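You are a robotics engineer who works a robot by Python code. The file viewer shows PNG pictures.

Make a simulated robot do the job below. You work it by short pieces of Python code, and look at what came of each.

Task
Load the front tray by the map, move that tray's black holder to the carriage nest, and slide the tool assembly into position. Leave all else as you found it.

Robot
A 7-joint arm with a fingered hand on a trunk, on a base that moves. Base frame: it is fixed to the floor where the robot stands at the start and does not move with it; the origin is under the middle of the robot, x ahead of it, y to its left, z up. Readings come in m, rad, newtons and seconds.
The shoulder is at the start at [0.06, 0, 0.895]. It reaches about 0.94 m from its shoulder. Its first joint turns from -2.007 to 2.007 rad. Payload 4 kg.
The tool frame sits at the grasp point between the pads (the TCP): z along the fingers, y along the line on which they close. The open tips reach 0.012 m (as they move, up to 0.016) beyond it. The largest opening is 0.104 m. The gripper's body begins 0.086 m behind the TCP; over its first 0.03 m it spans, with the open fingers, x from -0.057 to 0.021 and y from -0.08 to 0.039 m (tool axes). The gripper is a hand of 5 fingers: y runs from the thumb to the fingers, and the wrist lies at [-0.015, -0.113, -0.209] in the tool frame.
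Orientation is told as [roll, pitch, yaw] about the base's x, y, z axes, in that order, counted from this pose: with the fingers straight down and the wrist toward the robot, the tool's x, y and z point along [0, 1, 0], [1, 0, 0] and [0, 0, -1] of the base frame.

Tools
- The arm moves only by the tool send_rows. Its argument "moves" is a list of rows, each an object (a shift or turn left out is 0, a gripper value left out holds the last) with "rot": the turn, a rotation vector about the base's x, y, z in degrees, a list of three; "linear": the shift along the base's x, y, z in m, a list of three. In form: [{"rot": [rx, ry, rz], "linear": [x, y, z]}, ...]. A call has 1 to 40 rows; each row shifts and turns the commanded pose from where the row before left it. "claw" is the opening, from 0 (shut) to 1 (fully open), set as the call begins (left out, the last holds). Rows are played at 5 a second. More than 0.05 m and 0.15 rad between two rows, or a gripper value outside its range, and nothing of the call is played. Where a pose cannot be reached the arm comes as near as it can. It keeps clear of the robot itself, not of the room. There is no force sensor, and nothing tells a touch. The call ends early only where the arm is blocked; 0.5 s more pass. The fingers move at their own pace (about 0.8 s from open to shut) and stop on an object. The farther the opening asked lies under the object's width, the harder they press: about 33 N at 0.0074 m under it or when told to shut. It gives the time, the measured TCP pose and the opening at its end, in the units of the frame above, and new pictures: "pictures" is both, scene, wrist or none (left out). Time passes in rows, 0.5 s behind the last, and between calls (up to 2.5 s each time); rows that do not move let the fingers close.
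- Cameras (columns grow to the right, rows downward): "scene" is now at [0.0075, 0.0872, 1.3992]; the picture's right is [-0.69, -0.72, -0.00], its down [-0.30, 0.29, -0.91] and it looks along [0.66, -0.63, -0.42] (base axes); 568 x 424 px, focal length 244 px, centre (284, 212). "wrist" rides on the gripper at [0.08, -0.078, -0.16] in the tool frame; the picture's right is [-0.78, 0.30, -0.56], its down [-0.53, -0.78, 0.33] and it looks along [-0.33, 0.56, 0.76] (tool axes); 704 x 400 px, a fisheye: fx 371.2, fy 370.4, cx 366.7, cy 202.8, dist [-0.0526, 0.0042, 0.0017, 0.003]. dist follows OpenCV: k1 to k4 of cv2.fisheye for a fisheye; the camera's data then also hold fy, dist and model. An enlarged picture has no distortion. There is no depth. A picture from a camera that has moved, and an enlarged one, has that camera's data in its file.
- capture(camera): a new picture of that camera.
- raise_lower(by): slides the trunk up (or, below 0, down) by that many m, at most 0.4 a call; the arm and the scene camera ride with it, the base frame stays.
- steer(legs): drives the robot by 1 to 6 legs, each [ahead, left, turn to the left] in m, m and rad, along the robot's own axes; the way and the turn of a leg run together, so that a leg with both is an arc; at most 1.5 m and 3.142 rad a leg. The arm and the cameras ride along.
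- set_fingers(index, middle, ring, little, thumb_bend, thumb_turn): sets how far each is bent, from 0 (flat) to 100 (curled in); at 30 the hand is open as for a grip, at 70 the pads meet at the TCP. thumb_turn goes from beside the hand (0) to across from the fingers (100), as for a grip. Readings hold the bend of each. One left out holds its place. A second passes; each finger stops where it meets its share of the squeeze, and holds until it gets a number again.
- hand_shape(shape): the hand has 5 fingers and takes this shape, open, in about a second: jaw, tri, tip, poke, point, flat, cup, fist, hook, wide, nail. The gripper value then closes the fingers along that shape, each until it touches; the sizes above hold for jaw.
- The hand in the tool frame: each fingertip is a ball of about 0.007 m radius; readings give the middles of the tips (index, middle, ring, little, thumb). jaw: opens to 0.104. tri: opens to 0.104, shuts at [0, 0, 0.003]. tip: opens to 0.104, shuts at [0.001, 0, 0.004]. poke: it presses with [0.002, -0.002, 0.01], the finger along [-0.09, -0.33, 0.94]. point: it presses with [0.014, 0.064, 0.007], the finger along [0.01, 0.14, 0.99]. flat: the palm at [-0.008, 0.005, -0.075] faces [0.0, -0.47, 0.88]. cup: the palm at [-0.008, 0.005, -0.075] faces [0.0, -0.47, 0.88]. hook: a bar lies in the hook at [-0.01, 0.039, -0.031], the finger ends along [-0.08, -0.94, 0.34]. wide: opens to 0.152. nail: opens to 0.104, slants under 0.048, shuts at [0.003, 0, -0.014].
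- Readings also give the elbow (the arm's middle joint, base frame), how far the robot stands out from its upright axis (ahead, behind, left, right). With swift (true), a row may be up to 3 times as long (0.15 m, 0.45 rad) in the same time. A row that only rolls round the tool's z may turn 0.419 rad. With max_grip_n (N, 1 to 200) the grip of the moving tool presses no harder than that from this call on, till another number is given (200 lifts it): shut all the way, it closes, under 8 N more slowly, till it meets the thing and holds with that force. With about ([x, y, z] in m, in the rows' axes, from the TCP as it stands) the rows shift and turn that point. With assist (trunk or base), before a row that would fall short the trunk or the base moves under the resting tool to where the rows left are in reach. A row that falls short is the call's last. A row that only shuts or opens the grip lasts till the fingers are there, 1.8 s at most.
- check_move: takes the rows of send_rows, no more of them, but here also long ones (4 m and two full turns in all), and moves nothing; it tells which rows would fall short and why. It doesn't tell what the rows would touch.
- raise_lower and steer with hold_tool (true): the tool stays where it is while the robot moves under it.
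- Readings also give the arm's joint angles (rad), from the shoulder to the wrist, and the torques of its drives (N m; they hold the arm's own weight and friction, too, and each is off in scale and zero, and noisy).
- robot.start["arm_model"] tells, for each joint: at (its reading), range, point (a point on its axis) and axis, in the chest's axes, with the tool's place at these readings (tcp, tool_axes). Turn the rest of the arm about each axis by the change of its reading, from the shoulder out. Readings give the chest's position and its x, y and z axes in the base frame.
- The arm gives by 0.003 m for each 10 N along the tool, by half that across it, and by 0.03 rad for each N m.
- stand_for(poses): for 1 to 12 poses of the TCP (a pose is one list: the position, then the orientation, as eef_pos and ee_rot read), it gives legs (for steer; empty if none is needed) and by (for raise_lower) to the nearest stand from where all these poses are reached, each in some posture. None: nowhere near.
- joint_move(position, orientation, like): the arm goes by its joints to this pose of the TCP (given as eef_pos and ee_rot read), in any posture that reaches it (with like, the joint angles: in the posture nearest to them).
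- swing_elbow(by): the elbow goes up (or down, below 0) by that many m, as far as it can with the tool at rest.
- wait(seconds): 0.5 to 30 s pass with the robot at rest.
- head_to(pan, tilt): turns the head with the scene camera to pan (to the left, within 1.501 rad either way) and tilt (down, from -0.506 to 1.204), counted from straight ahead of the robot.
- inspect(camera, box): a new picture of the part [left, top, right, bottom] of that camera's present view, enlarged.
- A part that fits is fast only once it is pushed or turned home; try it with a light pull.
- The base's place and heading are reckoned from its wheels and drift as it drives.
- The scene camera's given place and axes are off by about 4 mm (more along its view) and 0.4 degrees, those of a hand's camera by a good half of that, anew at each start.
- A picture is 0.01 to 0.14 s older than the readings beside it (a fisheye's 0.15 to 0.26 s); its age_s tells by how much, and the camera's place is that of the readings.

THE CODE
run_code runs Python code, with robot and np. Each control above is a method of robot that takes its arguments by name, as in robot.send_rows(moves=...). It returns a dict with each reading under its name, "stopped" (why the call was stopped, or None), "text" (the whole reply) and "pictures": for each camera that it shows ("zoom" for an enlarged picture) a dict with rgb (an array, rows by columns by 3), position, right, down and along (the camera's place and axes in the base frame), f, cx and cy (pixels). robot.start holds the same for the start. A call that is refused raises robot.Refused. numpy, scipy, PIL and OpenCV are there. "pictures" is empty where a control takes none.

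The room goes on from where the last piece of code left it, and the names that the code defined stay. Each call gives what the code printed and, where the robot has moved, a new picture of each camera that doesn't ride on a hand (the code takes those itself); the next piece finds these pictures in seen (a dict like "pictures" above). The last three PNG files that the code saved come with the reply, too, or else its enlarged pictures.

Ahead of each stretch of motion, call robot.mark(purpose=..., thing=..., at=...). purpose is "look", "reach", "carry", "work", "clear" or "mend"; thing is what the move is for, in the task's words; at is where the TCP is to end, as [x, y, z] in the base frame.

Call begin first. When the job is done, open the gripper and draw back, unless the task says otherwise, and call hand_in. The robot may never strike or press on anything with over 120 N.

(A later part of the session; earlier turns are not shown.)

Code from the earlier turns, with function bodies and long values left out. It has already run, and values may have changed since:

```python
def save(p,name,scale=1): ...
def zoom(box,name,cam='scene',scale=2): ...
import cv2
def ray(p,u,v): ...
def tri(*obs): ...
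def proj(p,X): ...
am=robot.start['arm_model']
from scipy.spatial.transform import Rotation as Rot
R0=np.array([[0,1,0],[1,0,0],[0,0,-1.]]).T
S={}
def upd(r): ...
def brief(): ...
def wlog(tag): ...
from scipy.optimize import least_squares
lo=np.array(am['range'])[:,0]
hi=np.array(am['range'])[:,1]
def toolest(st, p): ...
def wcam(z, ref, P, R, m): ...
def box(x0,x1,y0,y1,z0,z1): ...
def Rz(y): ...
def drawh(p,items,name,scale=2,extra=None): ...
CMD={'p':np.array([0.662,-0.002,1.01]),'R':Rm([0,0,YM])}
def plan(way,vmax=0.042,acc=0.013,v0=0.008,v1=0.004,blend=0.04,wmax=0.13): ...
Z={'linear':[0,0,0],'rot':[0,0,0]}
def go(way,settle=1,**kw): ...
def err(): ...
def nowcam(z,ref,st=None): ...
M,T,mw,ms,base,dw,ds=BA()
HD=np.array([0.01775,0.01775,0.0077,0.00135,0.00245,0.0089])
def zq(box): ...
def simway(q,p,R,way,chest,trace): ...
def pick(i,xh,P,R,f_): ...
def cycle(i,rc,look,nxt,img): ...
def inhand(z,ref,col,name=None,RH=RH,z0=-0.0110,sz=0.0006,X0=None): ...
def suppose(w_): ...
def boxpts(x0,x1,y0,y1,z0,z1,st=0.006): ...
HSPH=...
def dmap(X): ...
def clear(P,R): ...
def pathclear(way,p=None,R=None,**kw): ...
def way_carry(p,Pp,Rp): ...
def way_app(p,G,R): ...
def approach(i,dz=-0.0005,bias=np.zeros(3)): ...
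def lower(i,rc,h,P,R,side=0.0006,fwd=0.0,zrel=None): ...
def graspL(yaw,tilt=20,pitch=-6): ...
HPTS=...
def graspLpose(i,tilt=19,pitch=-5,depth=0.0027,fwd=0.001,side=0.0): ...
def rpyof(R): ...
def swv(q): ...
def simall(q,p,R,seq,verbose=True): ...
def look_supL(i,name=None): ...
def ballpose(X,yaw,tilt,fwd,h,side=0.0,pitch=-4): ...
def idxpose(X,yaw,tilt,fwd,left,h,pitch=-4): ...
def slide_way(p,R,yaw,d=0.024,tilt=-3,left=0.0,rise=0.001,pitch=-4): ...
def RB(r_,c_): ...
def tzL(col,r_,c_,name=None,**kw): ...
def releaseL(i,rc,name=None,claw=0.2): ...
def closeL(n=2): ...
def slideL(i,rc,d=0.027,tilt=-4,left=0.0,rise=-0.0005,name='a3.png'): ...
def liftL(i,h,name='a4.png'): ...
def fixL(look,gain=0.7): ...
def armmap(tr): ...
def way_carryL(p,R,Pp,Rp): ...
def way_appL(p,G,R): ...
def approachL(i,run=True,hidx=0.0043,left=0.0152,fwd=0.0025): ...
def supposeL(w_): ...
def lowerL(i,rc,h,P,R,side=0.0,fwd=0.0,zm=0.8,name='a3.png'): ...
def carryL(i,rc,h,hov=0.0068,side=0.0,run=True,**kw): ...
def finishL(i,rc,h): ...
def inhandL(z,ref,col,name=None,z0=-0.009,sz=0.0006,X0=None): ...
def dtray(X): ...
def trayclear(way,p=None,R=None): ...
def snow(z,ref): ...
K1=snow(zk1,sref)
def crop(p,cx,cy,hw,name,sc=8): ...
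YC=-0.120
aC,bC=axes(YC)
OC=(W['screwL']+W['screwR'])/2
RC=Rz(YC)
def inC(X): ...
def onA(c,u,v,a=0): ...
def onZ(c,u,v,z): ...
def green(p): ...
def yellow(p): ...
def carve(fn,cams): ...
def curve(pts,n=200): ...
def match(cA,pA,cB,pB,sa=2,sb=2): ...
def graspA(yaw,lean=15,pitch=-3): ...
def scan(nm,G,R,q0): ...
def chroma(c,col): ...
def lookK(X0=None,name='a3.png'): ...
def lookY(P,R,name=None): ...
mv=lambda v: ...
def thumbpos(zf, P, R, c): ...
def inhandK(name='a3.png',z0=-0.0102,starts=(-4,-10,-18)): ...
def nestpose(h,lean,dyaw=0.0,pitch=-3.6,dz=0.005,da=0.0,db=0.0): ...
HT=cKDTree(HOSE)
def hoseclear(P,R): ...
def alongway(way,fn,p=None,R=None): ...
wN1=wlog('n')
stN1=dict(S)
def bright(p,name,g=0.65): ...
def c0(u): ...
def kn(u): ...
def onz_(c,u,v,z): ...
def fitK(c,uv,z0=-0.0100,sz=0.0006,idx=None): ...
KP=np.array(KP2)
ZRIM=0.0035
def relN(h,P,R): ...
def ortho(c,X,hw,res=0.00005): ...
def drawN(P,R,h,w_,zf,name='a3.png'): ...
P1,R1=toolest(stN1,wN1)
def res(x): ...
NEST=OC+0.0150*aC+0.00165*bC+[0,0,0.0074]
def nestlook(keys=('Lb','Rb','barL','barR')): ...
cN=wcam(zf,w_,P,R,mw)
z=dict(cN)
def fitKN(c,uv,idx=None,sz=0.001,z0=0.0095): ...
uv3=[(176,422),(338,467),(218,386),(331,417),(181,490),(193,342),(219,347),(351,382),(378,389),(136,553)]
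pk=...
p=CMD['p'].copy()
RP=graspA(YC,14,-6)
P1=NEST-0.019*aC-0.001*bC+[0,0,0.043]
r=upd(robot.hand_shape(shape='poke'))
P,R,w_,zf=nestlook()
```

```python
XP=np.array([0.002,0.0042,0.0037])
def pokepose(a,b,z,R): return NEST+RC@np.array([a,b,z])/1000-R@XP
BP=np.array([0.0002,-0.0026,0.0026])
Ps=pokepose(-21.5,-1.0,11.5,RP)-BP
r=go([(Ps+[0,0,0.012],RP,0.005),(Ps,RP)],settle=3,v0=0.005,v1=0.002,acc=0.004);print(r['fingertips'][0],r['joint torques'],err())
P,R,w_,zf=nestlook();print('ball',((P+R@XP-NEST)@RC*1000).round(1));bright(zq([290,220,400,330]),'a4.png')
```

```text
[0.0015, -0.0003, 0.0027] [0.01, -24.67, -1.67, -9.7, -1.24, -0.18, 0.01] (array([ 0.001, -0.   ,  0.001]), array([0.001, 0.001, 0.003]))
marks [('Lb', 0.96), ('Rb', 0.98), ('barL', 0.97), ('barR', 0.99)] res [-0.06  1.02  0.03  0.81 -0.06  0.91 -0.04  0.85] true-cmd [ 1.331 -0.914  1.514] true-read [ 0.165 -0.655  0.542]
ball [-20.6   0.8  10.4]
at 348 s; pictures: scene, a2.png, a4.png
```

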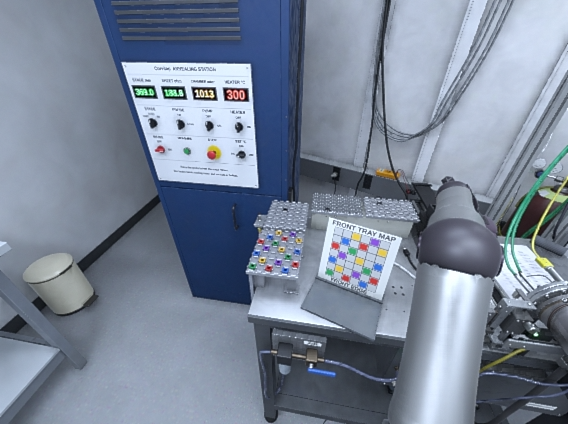

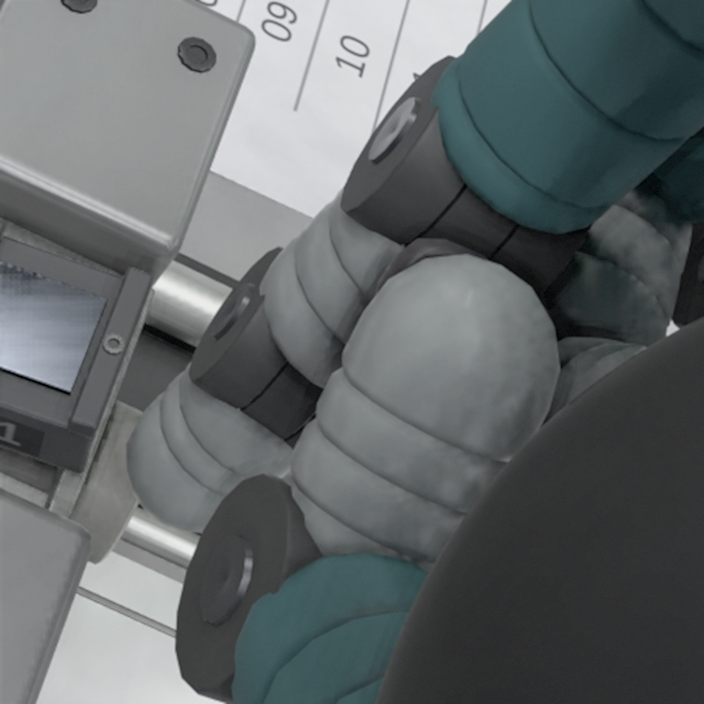

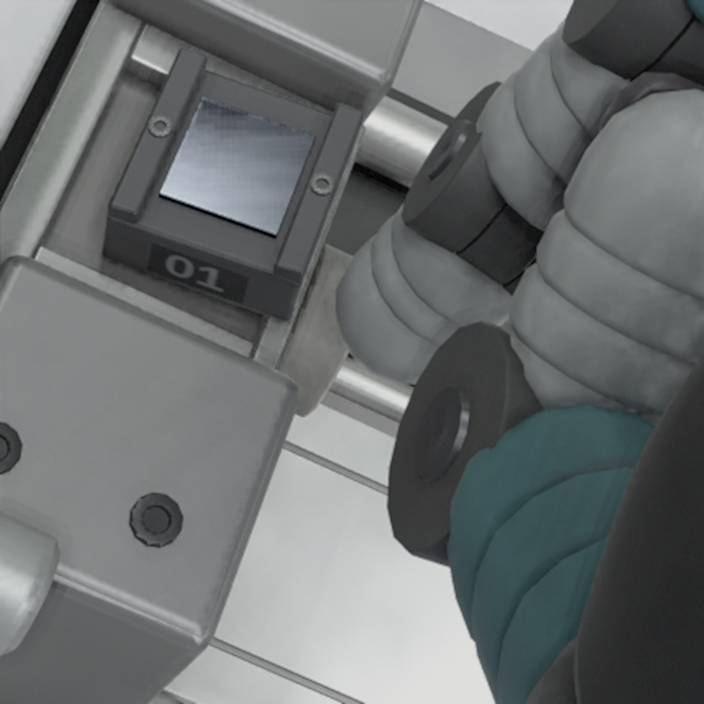

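```python
XP=np.array([0.0017,-0.0003,0.0027]);B=(P+R@XP-NEST)@RC*1000;cN=wcam(zf,w_,P,R,mw);print(B,proj(cN,P+R@XP))
p=CMD['p'].copy();d1=RC@np.array([0.0012,(-1.2-B[1])/1000,(11.8-B[2])/1000]);d2=d1+aC*((-14.4-B[0])/1000-0.0012)
r=go([(p+d1,None,0.001),(p+d2,None)],settle=3,v0=0.003,v1=0.001,acc=0.001,vmax=0.003);print(r['fingertips'][0],r['joint torques'],err())
P,R,w_,zf=nestlook();print('ball',((P+R@XP-NEST)@RC*1000).round(1));zh_=zq([300,215,390,305]);bright(zh_,'a4.png');cH=wcam(zh_,w_,P,R,mw)
z=dict(cH);z['rgb']=np.clip((zh_['rgb']/255.)**0.65*255,0,255).astype('uint8')
drawh(z,[(NEST+[0,0,HD[2]],Rz(YC-np.pi/2))],'a3.png',1,extra=[NEST+box(-0.0105,0.0105,-0.0105,0.0105,0,ZRIM)@RC.T])
```

```text
[-21.115   5.386  10.833] [197.639 465.787]
[0.0015, -0.0003, 0.0027] [0.09, -25.38, -1.48, -9.8, -1.2, -0.31, 0.0] (array([-0.   ,  0.   ,  0.003]), array([0.001, 0.001, 0.003]))
marks [('Lb', 0.96), ('Rb', 0.98), ('barL', 0.96), ('barR', 0.99)] res [0.5  1.27 0.54 0.76 0.41 1.01 0.47 0.75] true-cmd [ 0.58  -1.369  2.271] true-read [ 0.992 -1.453 -0.833]
ball [-15.1  -1.7  12.6]
at 350 s; pictures: scene, a2.png, a4.png, a3.png
```

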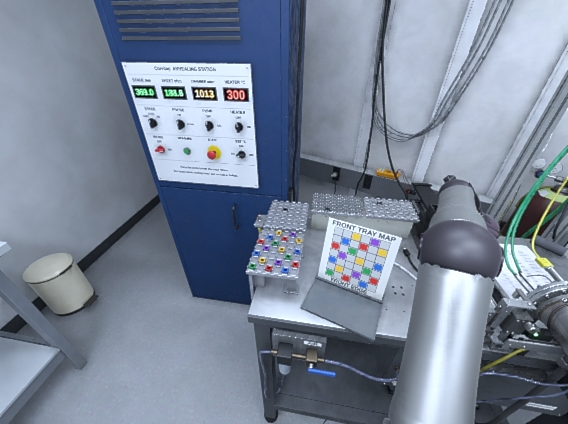

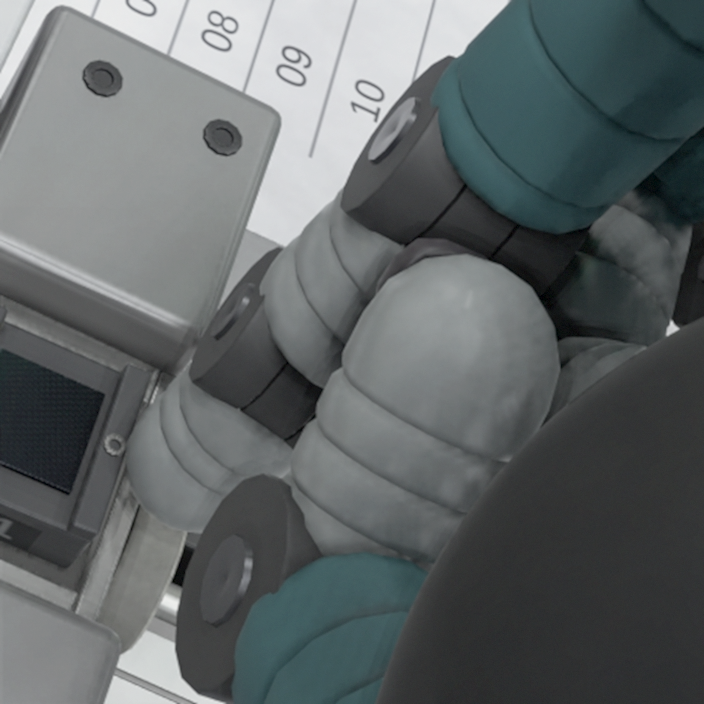

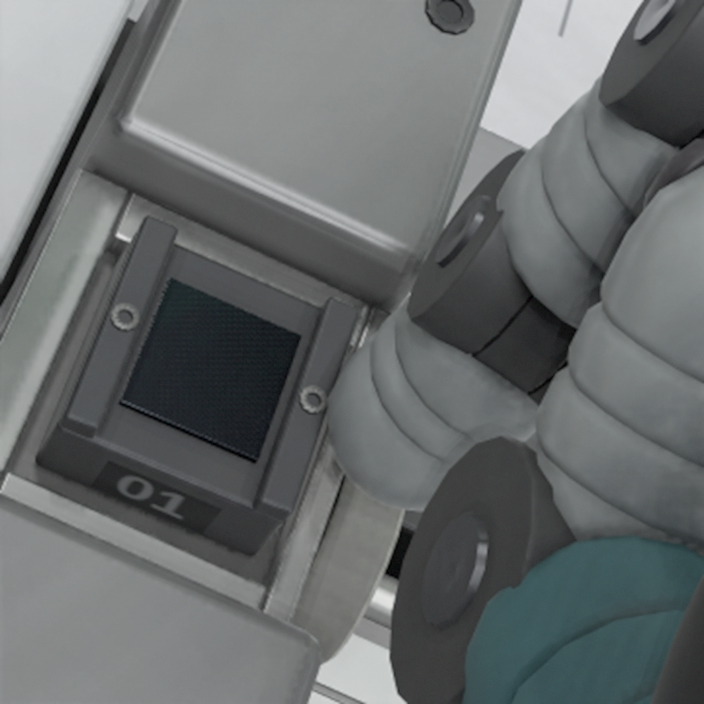

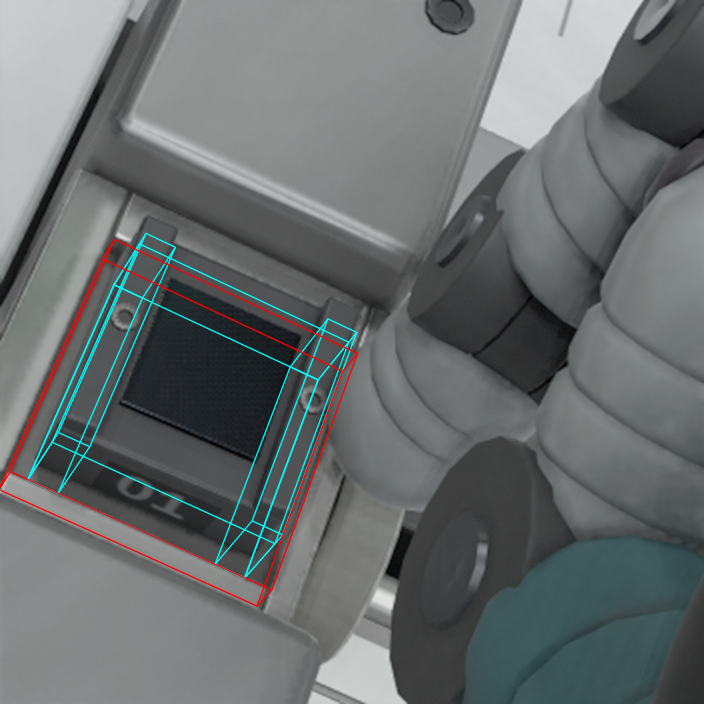

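```python
uv4=[(125,316),(312,399),(171,279),(300,336),(122,402),(147,215),(177,225),(331,297),(361,308),(38,461)]
pk=fitKN(cH,uv4,sz=0.01,z0=0.008)
zp2=zoom([120,58,262,190],'a1.png',scale=2)
zk=zq([0,90,330,400]);bright(zk,'a2.png')
wP=wlog('n');save(wP,'a3.png',2);PP,RPp=P,R
```

```text
top [ 0.  -1.7  7.3] [-1.8 -1.8  1.7] res 2.2 bottom corners [[9.4, -10.6, 0.1], [-8.3, -11.1, -0.4], [8.9, 7.2, -0.4], [-8.8, 6.6, -1.0]]
at 350 s; pictures: a1.png, a2.png, a3.png
```

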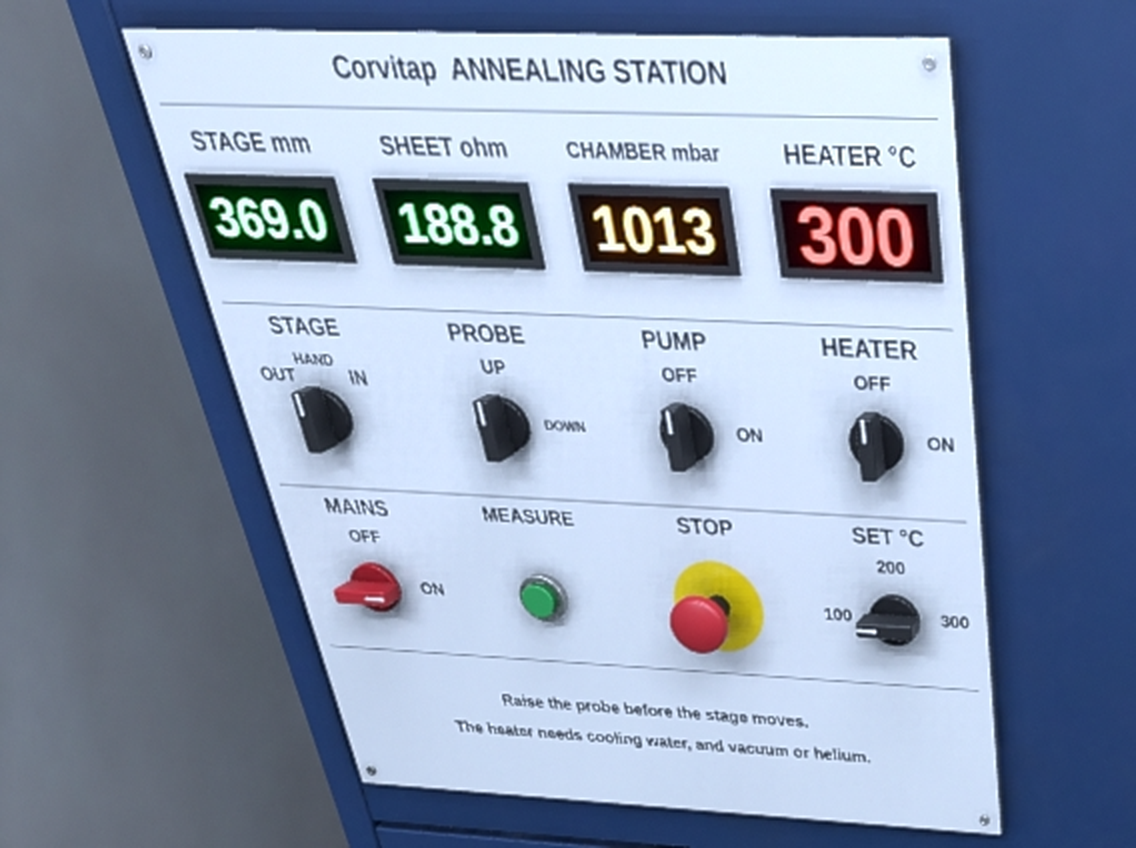

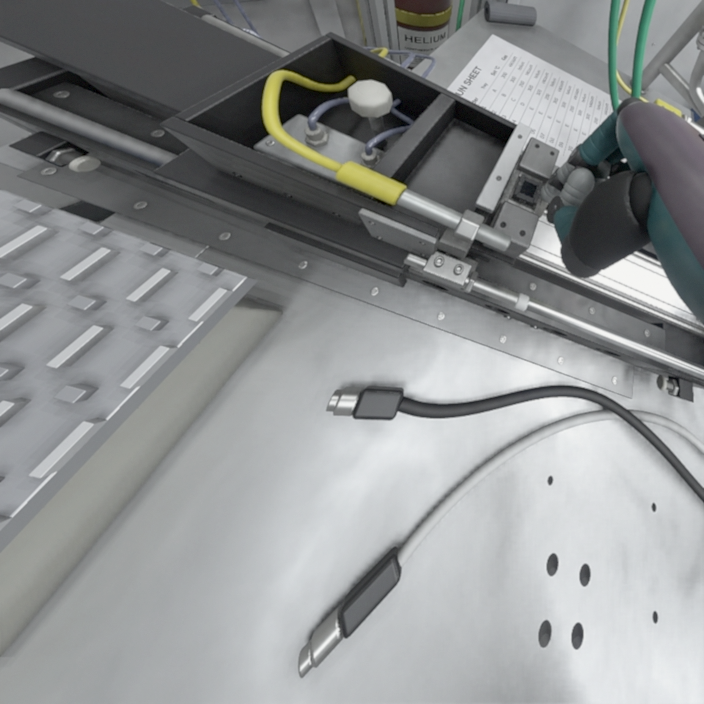

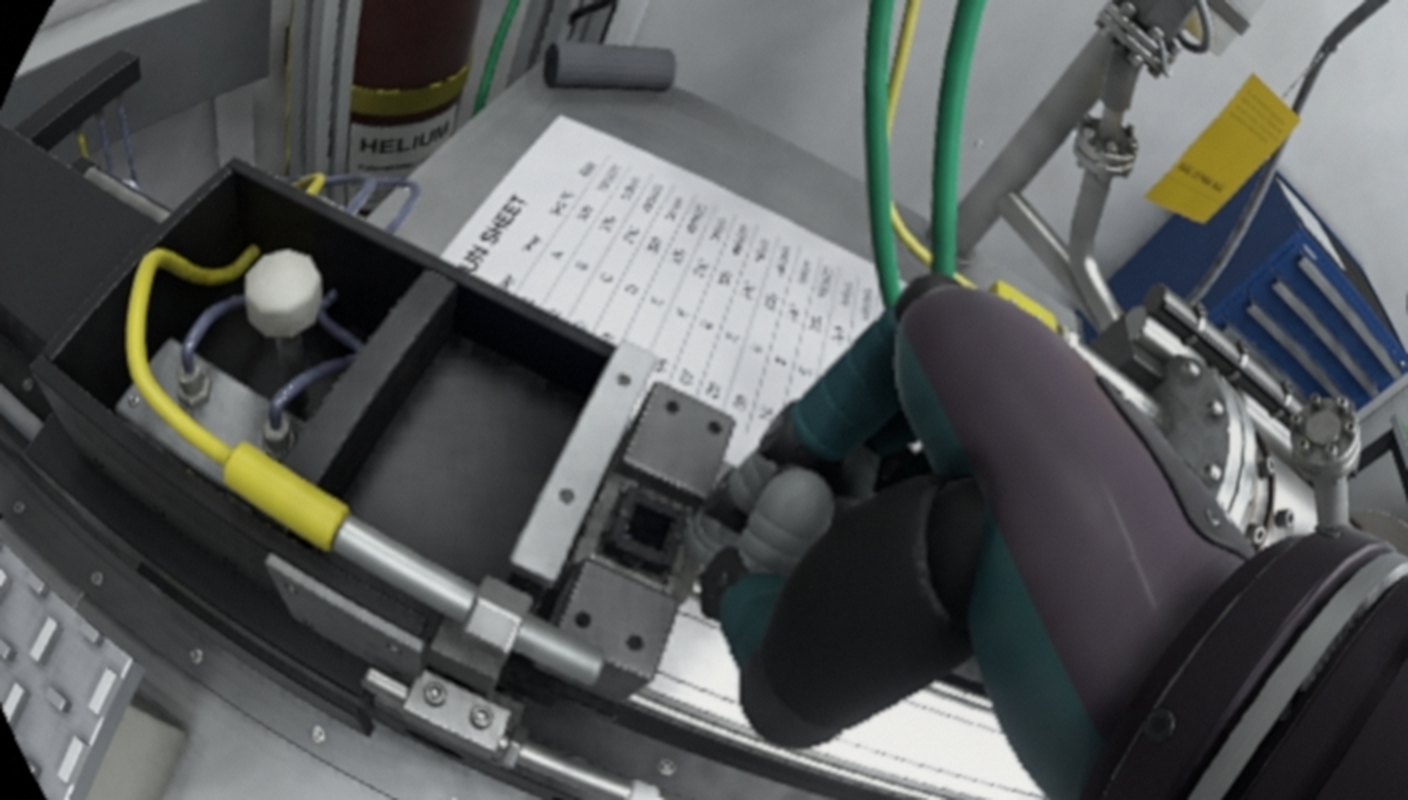

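```python
print(S['fingertips'],S['bend'])
ct2=wcam(zf,w_,np.zeros(3),np.eye(3),mw)
def onx(u,x):
    o,d=ray(ct2,*u);return (o+d*(x-o[0])/d[0])*1000
print('DIP',onx((235,310),0.0075),'PIP',onx((392,128),0.0095),'tip',onx((195,465),0.0017),'thumb tip',onx((452,355),S['fingertips'][4][0]),'thumbIP',[onx((227,580),x).round(0) for x in (0.014,0.018,0.022)])
cP=wcam(wP,wP,PP,RPp,mw);c1=wcam(wN1,wN1,P1_,R1,mw) if 'P1_' in globals() else nowcam(wN1,wN1,stN1)
def w2(c,u): return (c,u[0]/2-0.25,u[1]/2-0.25)
for k,(a_,b_,c_) in {'knobtop':((284,280),(335,374),(560,296)),'sleeve_back':((236,462),(305,555),(447,322)),'sleeve_front':((338,530),(402,607),(473,378)),'cable_top':((140,300),(203,400),None),'cable_bend':((155,258),(215,357),None),'xbar_FR':((458,285),(497,367),(700,393))}.items():
    obs=[w2(cP,a_),w2(c1,b_)]+([w2(K1,c_)] if c_ else []);X,e=tri(*obs);print(k,inC(X),e)
zkn=zq([100,105,190,195]);bright(zkn,'a1.png');ckn=wcam(zkn,wP,PP,RPp,mw)
print(HPTS[HPTS[:,0]<-0.03].min(0),HPTS[HPTS[:,0]<-0.03].max(0))
```

```text
[[0.0015, -0.0003, 0.0027], [-0.0092, -0.0023, -0.0469], [-0.0257, -0.0084, -0.0549], [-0.0378, -0.0086, -0.0621], [0.0061, -0.0031, -0.0408]] [71.0, 93.0, 95.0, 96.0, 100.0, 100.0]
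DIP [ 7.5   11.185 -5.593] PIP [  9.5    22.577 -27.323] tip [ 1.7   -0.088  3.296] thumb tip [  6.1    -2.674 -41.816] thumbIP [array([ 14., -24., -34.]), array([ 18., -27., -42.]), array([ 22., -31., -49.])]
knobtop [135.   -3.7  35.5] [0.0002, 0.0007, 0.0007]
sleeve_back [112.2  46.1  34.3] [0.0005, 0.0013, 0.0016]
sleeve_front [83.  45.1 29.1] [0.0005, 0.0007, 0.0012]
cable_top [171.1  23.6  33.1] [0.0002, 0.0002]
cable_bend [178.7   9.2  32.4] [0.0007, 0.0007]
xbar_FR [ 95.9 -39.8  22.6] [0.0004, 0.0006, 0.0009]
[-0.058 -0.06  -0.129] [-0.031  0.04  -0.031]
at 350 s; pictures: a1.png
```

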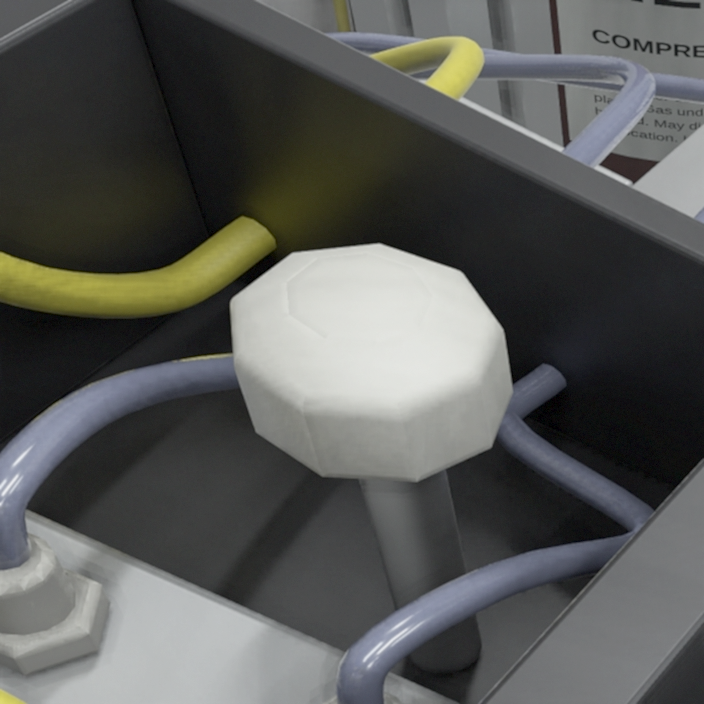

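```python
from PIL import Image
r=robot.capture(camera='scene');Image.fromarray(r['pictures']['scene']['rgb']).resize((1136,848),Image.LANCZOS).save('a1.png')
r=robot.capture(camera='wrist');Image.fromarray(r['pictures']['wrist']['rgb']).resize((1408,800),Image.LANCZOS).save('a2.png')
print(lo,hi)
```

```text
[-1.955 -0.314 -2.566  0.035 -2.862 -2.007 -3.002] [1.955 2.705 2.566 2.653 2.862 2.007 3.002]
at 350 s; pictures: a1.png, a2.png
```

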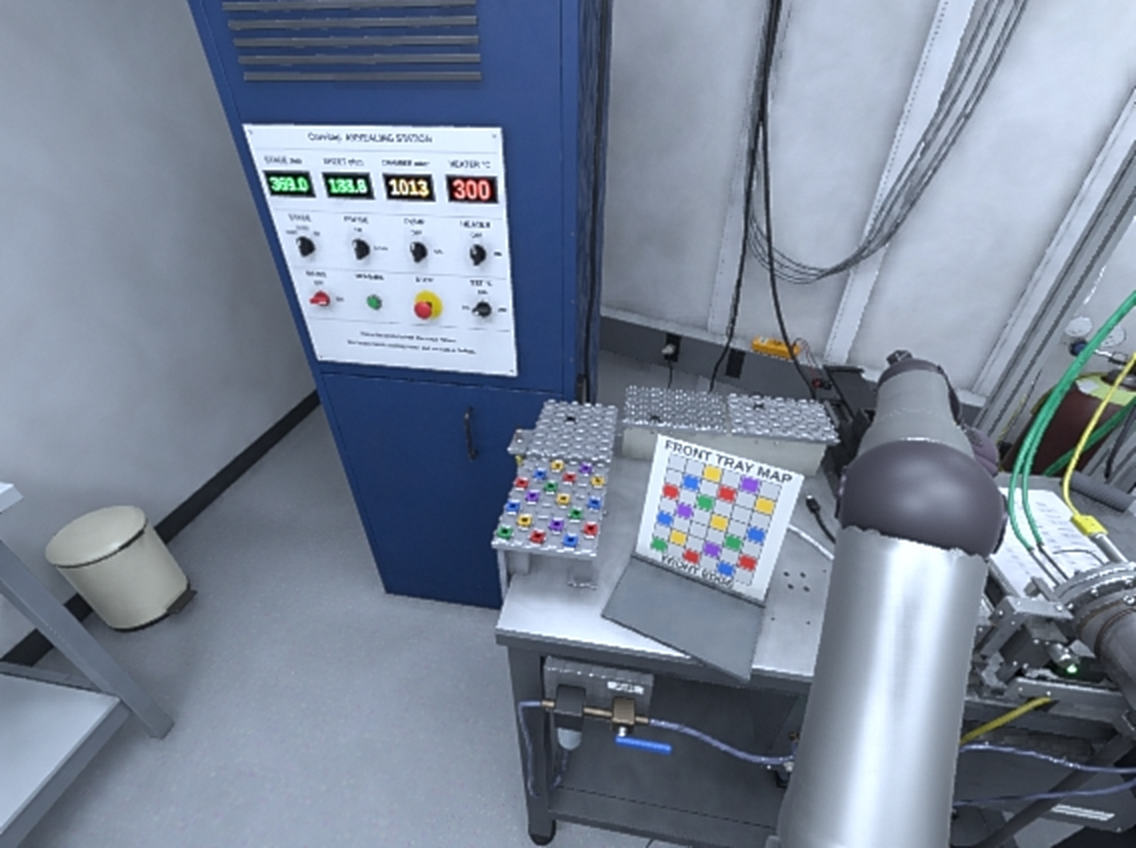

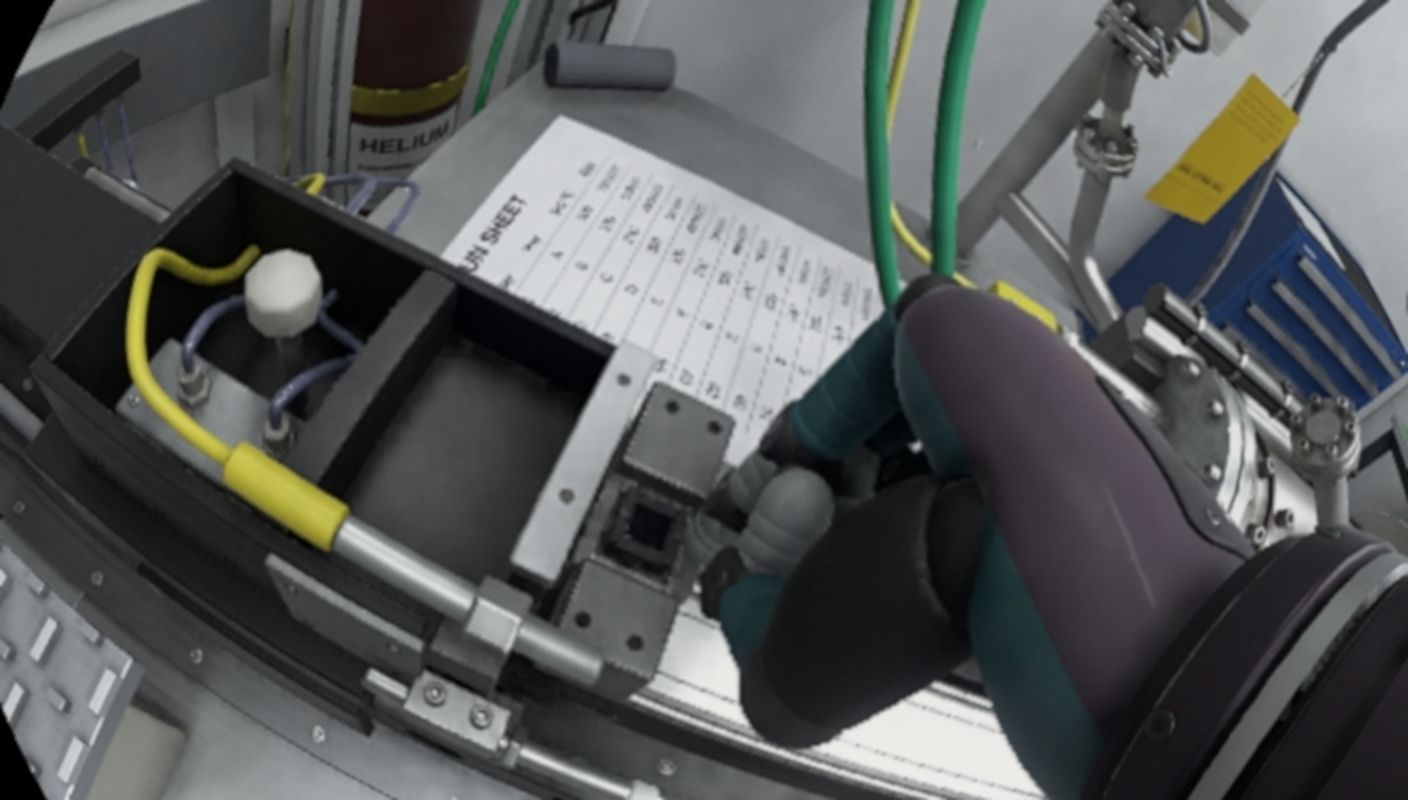

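```python
from scipy.spatial import cKDTree
def fromC(v): return OC+RC@(np.array(v,float)/1000) if np.ndim(v)==1 else OC+(np.array(v,float)/1000)@RC.T
def seg(a,b,r,n=6): 
    t=np.linspace(0,1,n)[:,None];return np.c_[np.array(a)*(1-t)+np.array(b)*t,np.full(n,r)]
PK=np.vstack([seg((1.7,-.3,2.7),(1,11,-5.6),7.5,4),seg((1,11,-5.6),(2.5,22.6,-27),8.5),seg((2.5,22.6,-27),(4,28,-68),10.5),
  seg((6,-3,-41),(8,-25,-35),9.5),seg((8,-25,-35),(5,-41,-75),13),seg((5,-41,-75),(0,-40,-115),15)]+
  [np.vstack([seg((x,-6,-50-dz),(x,12,-42-dz),9),seg((x,12,-42-dz),(x,28,-48-dz),9.5),seg((x,28,-48-dz),(x,30,-85),11)]) for x,dz in((-14,0),(-31,3),(-47,8))])/1000
body=HPTS[HPTS[:,2]<-0.08]
print(len(HPTS),len(body),HSPH*1000)
PKB=np.vstack([PK,np.c_[body,np.zeros(len(body))],HSPH[HSPH[:,2]<-0.08]])
def dist(T,P,R,pts=PKB): return (T.query(P+pts[:,:3]@R.T)[0]-pts[:,3]).min()
def poly(pts,n=12): 
    pts=np.array(pts,float);return np.vstack([pts[i]*(1-t)+pts[i+1]*t for i in range(len(pts)-1) for t in np.linspace(0,1,n)])
cab=poly([(83,46,30),(112,46,32),(140,40,36),(158,29,42),(171,24,35),(179,9,32),(182,-8,22)])
walls=np.vstack([poly([(40,-42,22),(200,-42,22),(200,50,22),(40,50,22)],60),poly([(100,-42,22),(100,50,22)],40),poly([(34,-42,28),(34,40,28)],30)])
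TC=cKDTree(fromC(np.vstack([cab,walls])))
probe=np.vstack([poly([(-229,b,64),(-300,b,64)]) for b in(-20,5,30,55,80)]+[poly([(-265,b,64),(-265,b,130)]) for b in(-20,5,30,55,80)])
TP=cKDTree(fromC(probe))
KN=np.array([135,-3.7,30.]);TIP0=fromC([154,-3.7,30]);sh=np.array(S['chest position'])+np.array(am['point'][1]);print(sh)
outs=[]
for yaw in range(-100,21,10):
  for roll in range(-40,11,5):
    for pit in range(-40,11,5):
        R=Rz(YC)@Rot.from_euler('xy',[roll,pit],degrees=True).as_matrix()@Rz(np.radians(yaw))@R0
        P=TIP0-R@XP;W=P+R@np.array([-0.015,-0.113,-0.209]);d=np.linalg.norm(W-sh)
        if d>0.72: continue
        c=dist(TC,P,R)-0.0025
        if c<0.002: continue
        h=min(dist(HT,P-aC*s,R) for s in np.linspace(0.06,0.24,10))-0.0045
        if h<0.004: continue
        pr=dist(TP,P-aC*0.24,R)
        outs.append((yaw,roll,pit,d,c*1000,h*1000,pr*1000,np.degrees(Rot.from_matrix(R@CMD['R'].T).magnitude())))
outs=np.array(outs);print(len(outs))
g=outs[(outs[:,3]<0.686)&(outs[:,5]>10)&(outs[:,6]>15)&(outs[:,4]>3)]
np.set_printoptions(linewidth=160,suppress=True,precision=3)
print(g[np.argsort(g[:,7])][:50])
```

```text
2548 890 [[ -15. -113. -209.   47.]
 [ -15.  -95. -185.   47.]
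 [ -15.  -77. -161.   47.]
 [ -15.  -65. -145.   47.]
 [  80.  -78. -165.   28.]
 [  50.  -85. -170.   15.]]
[0.321 0.048 1.044]
345
[[-80.    -10.    -35.      0.683   7.9    16.391  22.655  21.866]
 [-80.    -15.    -35.      0.684   4.394  22.136  26.218  22.991]
 [-70.    -10.    -30.      0.682   7.885  11.185  18.035  23.048]
 [-70.    -15.    -30.      0.681   4.301  17.104  27.586  23.906]
 [-90.     -5.    -40.      0.685  12.154  18.069  16.626  26.116]
 [-90.    -10.    -40.      0.685   8.792  23.207  26.047  26.492]
 [-70.    -15.    -35.      0.669   3.984  16.196  16.098  26.837]
 [-80.    -15.    -40.      0.672   4.141  21.708  15.109  27.321]
 [-60.    -15.    -25.      0.681   5.199  14.194  21.532  30.019]
 [-50.    -15.    -20.      0.685   7.09   12.532  18.935  38.959]
 [-50.    -20.    -20.      0.682   3.495  19.409  24.617  40.129]
 [-30.    -25.    -15.      0.68    5.453  25.134  16.509  61.11 ]
 [-10.    -40.    -10.      0.683   3.521  46.158  27.201  86.102]]
at 350 s; pictures: none, as the robot has not moved
```

```python
zoom([120,60,262,190],'a1.png',scale=2)
u=proj(robot.capture(camera='wrist')['pictures']['wrist'],fromC(KN));print(u)
z=zq([50,70,230,250]);bright(z,'a2.png',0.55)
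def Rc(yaw,roll,pit): return Rz(YC)@Rot.from_euler('xy',[roll,pit],degrees=True).as_matrix()@Rz(np.radians(yaw))@R0
PKf=np.vstack([seg((1.7,-.3,2.7),(1,11,-5.6),7.3,20),seg((1,11,-5.6),(2.5,22.6,-27),8.5,20),PK[10:]*1000])
def knobd(Q):
    d=Q[:,:3]-np.array([135,-3.7,29.25]);r=np.hypot(d[:,0],d[:,1]);dr=np.maximum(r-12,0);dz=np.sign(d[:,2])*np.maximum(abs(d[:,2])-6.25,0)
    n=np.c_[d[:,0]/r*dr,d[:,1]/r*dr,dz];L=np.linalg.norm(n,axis=1);i=(L-Q[:,3]).argmin();return (L-Q[:,3])[i],i,n[i]/max(L[i],1e-9)
for o in[(-80,-10,-35),(-70,-10,-30),(-70,-15,-30),(-60,-15,-25),(-50,-15,-20),(-30,-25,-15)]:
    R=RC.T@Rc(*o)
    for b,zz in((-3.7,30),(-3.7,27),(-1,27),(-6,27)):
        for a in np.arange(175,140,-0.25):
            Q=np.c_[np.array([a,b,zz])+(PKf[:,:3]-XP*1000)@R.T,PKf[:,3]];d,i,n=knobd(Q)
            if d<0: break
        print(o,b,zz,'a',a,'i',i,'n',n,'DIP',Q[19,:3].round(0),'PIP',Q[39,:3].round(0),'rest',round(knobd(Q[40:])[0],1))
```

```text
[142.384 142.713]
(-80, -10, -35) -3.7 30 a 156.75 i 20 n [ 0.788 -0.447  0.424] DIP [152. -13.  39.] PIP [142. -21.  60.] rest 14.6
(-80, -10, -35) -3.7 27 a 158.0 i 21 n [ 0.854 -0.484  0.191] DIP [153. -13.  36.] PIP [143. -21.  57.] rest 11.9
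(-80, -10, -35) -1 27 a 159.25 i 22 n [ 0.873 -0.365  0.324] DIP [154. -11.  36.] PIP [144. -18.  57.] rest 11.4
(-80, -10, -35) -6 27 a 156.25 i 21 n [ 0.776 -0.6    0.195] DIP [151. -16.  36.] PIP [141. -23.  57.] rest 12.4
(-70, -10, -30) -3.7 30 a 154.75 i 9 n [ 0.974 -0.228  0.   ] DIP [152. -13.  40.] PIP [146. -19.  63.] rest 16.1
(-70, -10, -30) -3.7 27 a 155.25 i 20 n [ 0.869 -0.446  0.215] DIP [153. -13.  37.] PIP [146. -19.  60.] rest 14.0
(-70, -10, -30) -1 27 a 156.25 i 20 n [ 0.922 -0.318  0.219] DIP [154. -10.  37.] PIP [147. -17.  60.] rest 14.5
(-70, -10, -30) -6 27 a 154.25 i 5 n [ 0.969 -0.246  0.   ] DIP [152. -15.  37.] PIP [145. -22.  60.] rest 12.3
(-70, -15, -30) -3.7 30 a 155.0 i 10 n [ 0.973 -0.229  0.039] DIP [152. -12.  41.] PIP [145. -17.  64.] rest 16.4
(-70, -15, -30) -3.7 27 a 155.75 i 20 n [ 0.867 -0.399  0.298] DIP [153. -12.  38.] PIP [146. -17.  61.] rest 14.6
(-70, -15, -30) -1 27 a 156.75 i 20 n [ 0.915 -0.27   0.299] DIP [154.  -9.  38.] PIP [147. -14.  61.] rest 15.2
(-70, -15, -30) -6 27 a 154.5 i 20 n [ 0.807 -0.509  0.298] DIP [152. -14.  38.] PIP [145. -19.  61.] rest 12.7
(-60, -15, -25) -3.7 30 a 154.25 i 0 n [1. 0. 0.] DIP [154. -11.  42.] PIP [151. -15.  66.] rest 15.6
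(-60, -15, -25) -3.7 27 a 154.25 i 0 n [ 1.  0. -0.] DIP [154. -11.  39.] PIP [151. -15.  63.] rest 13.7
(-60, -15, -25) -1 27 a 154.25 i 6 n [1.    0.015 0.   ] DIP [154.  -9.  39.] PIP [151. -12.  63.] rest 15.9
(-60, -15, -25) -6 27 a 154.0 i 0 n [ 0.993 -0.12  -0.   ] DIP [154. -14.  39.] PIP [151. -17.  63.] rest 11.9
(-50, -15, -20) -3.7 30 a 154.25 i 0 n [1. 0. 0.] DIP [157. -10.  42.] PIP [157. -12.  66.] rest 14.8
(-50, -15, -20) -3.7 27 a 154.25 i 0 n [ 1.  0. -0.] DIP [157. -10.  39.] PIP [157. -12.  63.] rest 12.8
(-50, -15, -20) -1 27 a 154.0 i 0 n [ 0.99   0.141 -0.   ] DIP [157.  -8.  39.] PIP [157. -10.  63.] rest 15.0
(-50, -15, -20) -6 27 a 154.0 i 0 n [ 0.993 -0.12  -0.   ] DIP [157. -13.  39.] PIP [157. -15.  63.] rest 11.1
(-30, -25, -15) -3.7 30 a 154.25 i 0 n [1. 0. 0.] DIP [161.  -6.  42.] PIP [166.  -1.  66.] rest 12.7
(-30, -25, -15) -3.7 27 a 154.25 i 0 n [ 1.  0. -0.] DIP [161.  -6.  39.] PIP [166.  -1.  63.] rest 11.0
(-30, -25, -15) -1 27 a 154.0 i 0 n [ 0.99   0.141 -0.   ] DIP [160.  -3.  39.] PIP [165.   2.  63.] rest 13.4
(-30, -25, -15) -6 27 a 154.0 i 0 n [ 0.993 -0.12  -0.   ] DIP [160.  -8.  39.] PIP [165.  -3.  63.] rest 9.2
at 350 s; pictures: a1.png, a2.png
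```

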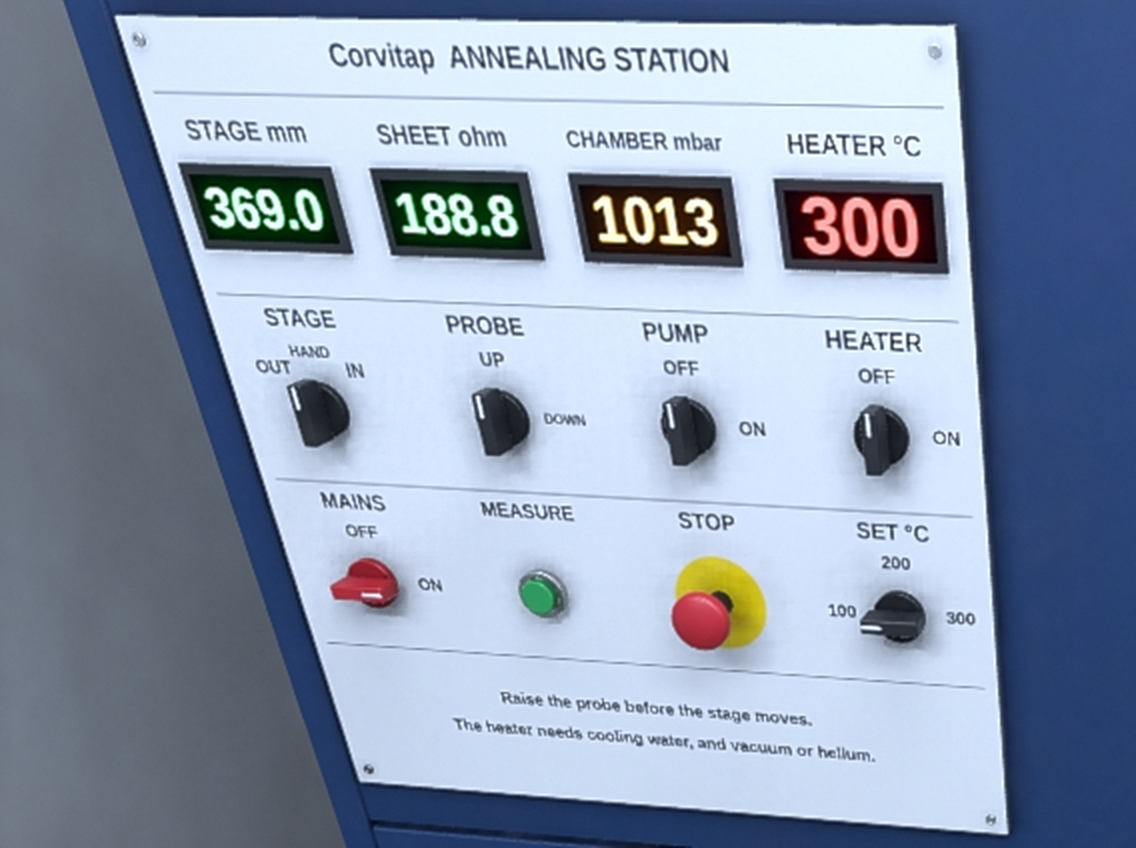

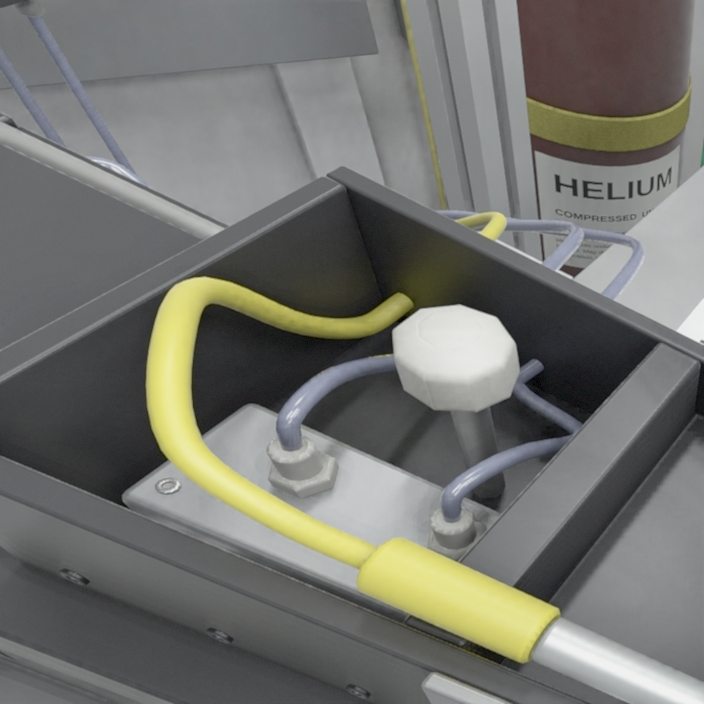

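```python
RK=Rc(-56,-15,-23);BI=np.array([0.0007,-0.0015,0.0023])
def tipcmd(v,R): return fromC(v)-R@XP-BI
R_=CMD['R'];p0=CMD['p'].copy();t0=inC(p0+BI+R_@XP);print(t0)
Rmid=Rot.from_matrix([R_,RK]).mean(weights=[0.9,0.1]).as_matrix()
wayK=[(p0-aC*0.004+[0,0,0.002],None,0.003),(tipcmd([t0[0]-3,t0[1],50],Rmid),Rmid,0.018),(tipcmd([150,-3.7,57],RK),RK,0.012),(tipcmd([163,-3.7,47],RK),RK)]
blocks=np.vstack([poly([(0,b,18),(28,b,18)]) for b in(-35,-25,-13,16,28,38)]+[poly([(15,46.5,31),(83,46.5,31)]),poly([(135+12*np.cos(t),-3.7+12*np.sin(t),35.5) for t in np.linspace(0,6.3,10)]),poly([(135,-15,35.5),(135,8,35.5)])])
TB=cKDTree(fromC(blocks))
o=alongway(wayK,lambda p,R:np.r_[inC(p+BI+R@XP),1000*dist(TC,p+BI,R),1000*dist(TB,p+BI,R),1000*dist(HT,p+BI,R)-4.5,1000*clear(p+BI,R)]);print(o.round(1))
wayP=wayK+[(tipcmd([161,-3.7,29],RK),RK,0.004),(tipcmd([-85,-3.7,29],RK),RK)]
tr=[];simway(np.array(S['joint angles']),CMD['p'],CMD['R'],wayP,np.array(S['chest position']),tr);print(np.array(tr)[::2].round(2));print('arm-map',armmap(tr))
o=alongway(wayP,lambda p,R:np.r_[inC(p+BI+R@XP),1000*dist(HT,p+BI,R)-4.5,1000*dist(TP,p+BI,R),1000*clear(p+BI,R)]);print(o[-12:].round(1))
rows,_,_=plan(wayP);print(len(rows),robot.check_move(moves=rows)['text'])
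```

```text
[ 0.  -0.2 20. ]
[[ -3.8  -0.2  25.7  30.4   7.5  23.9 127.5]
 [ -0.5  -0.3  45.1  31.   22.4  27.5 135. ]
 [ 26.1  -0.9  51.3  17.2  28.   26.1 137.2]
 [ 62.4  -1.7  53.   30.4  41.8  31.7 140.4]
 [ 98.8  -2.5  54.7  25.2  24.   47.  147.4]
 [127.5  -3.2  56.   36.2  13.3  63.8 155.7]
 [148.5  -3.6  55.7  29.1  12.8  77.7 163.1]
 [160.   -3.7  49.3  21.2  11.5  86.3 167.8]
 [163.   -3.7  47.   17.8  12.2  88.7 169.2]]
[[ 0.34  0.78 -0.24  1.   -0.56  0.94  1.52]
 [ 0.34  0.8  -0.23  0.93 -0.59  0.89  1.44]
 [ 0.35  0.94 -0.21  0.72 -0.64  0.78  1.31]
 [ 0.39  1.18 -0.14  0.34 -0.64  0.76  1.11]
 [ 0.32  0.92 -0.29  0.91 -0.74  0.49  1.35]
 [ 0.21  0.73 -0.46  1.3  -0.85  0.31  1.52]
 [ 0.06  0.61 -0.69  1.57 -0.96  0.15  1.66]
 [-0.04  0.58 -0.84  1.68 -0.99  0.06  1.72]]
arm-map 0.03384607899911466
[[ 93.3  -2.4  54.4  44.2 209.3 146.1]
 [128.   -3.2  56.   64.2 221.6 155.8]
 [161.1  -3.7  45.9  87.4 233.5 167.5]
 [138.1  -3.7  29.   71.3 206.  145. ]
 [ 99.5  -3.7  29.   48.  172.3 119.8]
 [ 60.8  -3.7  29.   27.8 140.6 100.5]
 [ 22.2  -3.7  29.   16.  110.5  89.7]
 [-16.5  -3.7  29.   17.7  77.2  89.4]
 [-47.   -3.7  29.   30.4  52.3  96.3]
 [-68.7  -3.7  29.   33.9  34.2  99.8]
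 [-81.3  -3.7  29.   37.   23.4  96.5]
 [-85.   -3.7  29.   37.7  20.4  95.8]]
16 every row is in reach
fingertips at the last pose, as now bent (base frame): [[0.818, -0.348, 1.04], [0.79, -0.335, 1.081], [0.772, -0.336, 1.083], [0.758, -0.338, 1.087], [0.805, -0.33, 1.079]]
at 350 s; pictures: scene
```

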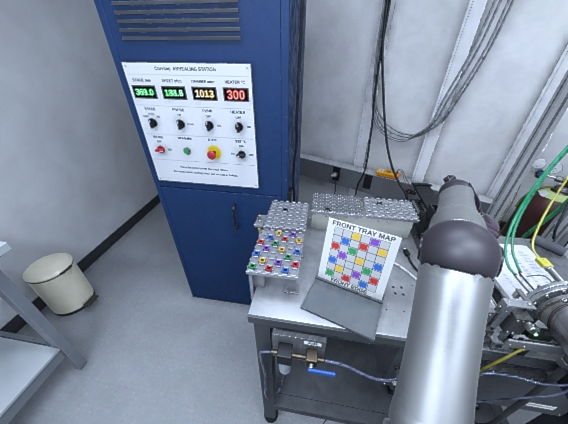

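```python
robot.mark(purpose='reach',thing='tool assembly',at=tipcmd([161,-3.7,29],RK).round(4).tolist())
go(wayK,settle=1,v0=0.004,acc=0.011,vmax=0.036,max_grip_n=200)
brief();print(err(),S['fingertips'],S['bend'],S['joint torques'],S['chest position'])
w=wlog('k0');Image.fromarray(w['rgb']).resize((1408,800),Image.LANCZOS).save('a1.png')
P,R=toolest(S,w);c=wcam(w,w,P,R,mw);print(inC(P+R@XP));u=proj(c,fromC([135,-3.7,35.5]));print(u,proj(c,P+R@XP))
z=zq([int(u[0])-90,int(u[1])-90,int(u[0])+70,int(u[1])+70]);cz=wcam(z,w,P,R,mw);im=np.clip((z['rgb']/255.)**0.6*255,0,255).astype('uint8').copy()
for zz in(35.5,23):
    for t in np.linspace(0,6.283,36):
        v=proj(cz,fromC([135+12*np.cos(t),-3.7+12*np.sin(t),zz]));cv2.circle(im,(int(v[0]),int(v[1])),1,(255,0,0) if zz>30 else (0,0,255),-1)
for X in(P+R@XP,fromC([161,-3.7,29])):
    v=proj(cz,X);cv2.circle(im,(int(v[0]),int(v[1])),int(0.007*z['f']/np.linalg.norm(X-cz['position'])),(0,255,0),1)
Image.fromarray(im).save('a2.png');ZK=(z,w,dict(S))
```

```text
t 352.1 pos [1.0621, -0.3778, 1.0591] rot [0.211, -0.428, -1.194] gap 0.0 q [0.393, 1.197, -0.154, 0.3, -0.599, 0.775, 1.084] elbow [0.618, -0.075, 1.1723]
(array([ 0.001, -0.001,  0.   ]), array([0.001, 0.001, 0.003])) [[0.0015, -0.0003, 0.0027], [-0.0092, -0.0023, -0.0469], [-0.0257, -0.0084, -0.0549], [-0.0378, -0.0086, -0.0621], [0.0061, -0.0031, -0.0408]] [71.0, 93.0, 95.0, 96.0, 100.0, 100.0] [0.74, -31.36, -1.49, -10.17, -1.08, -0.6, 0.04] [0.2613, 0.0471, 1.0433]
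[163.3  -2.9  45.2]
[383.632 317.394] [353.484 271.881]
at 352 s; pictures: scene, a1.png, a2.png
```

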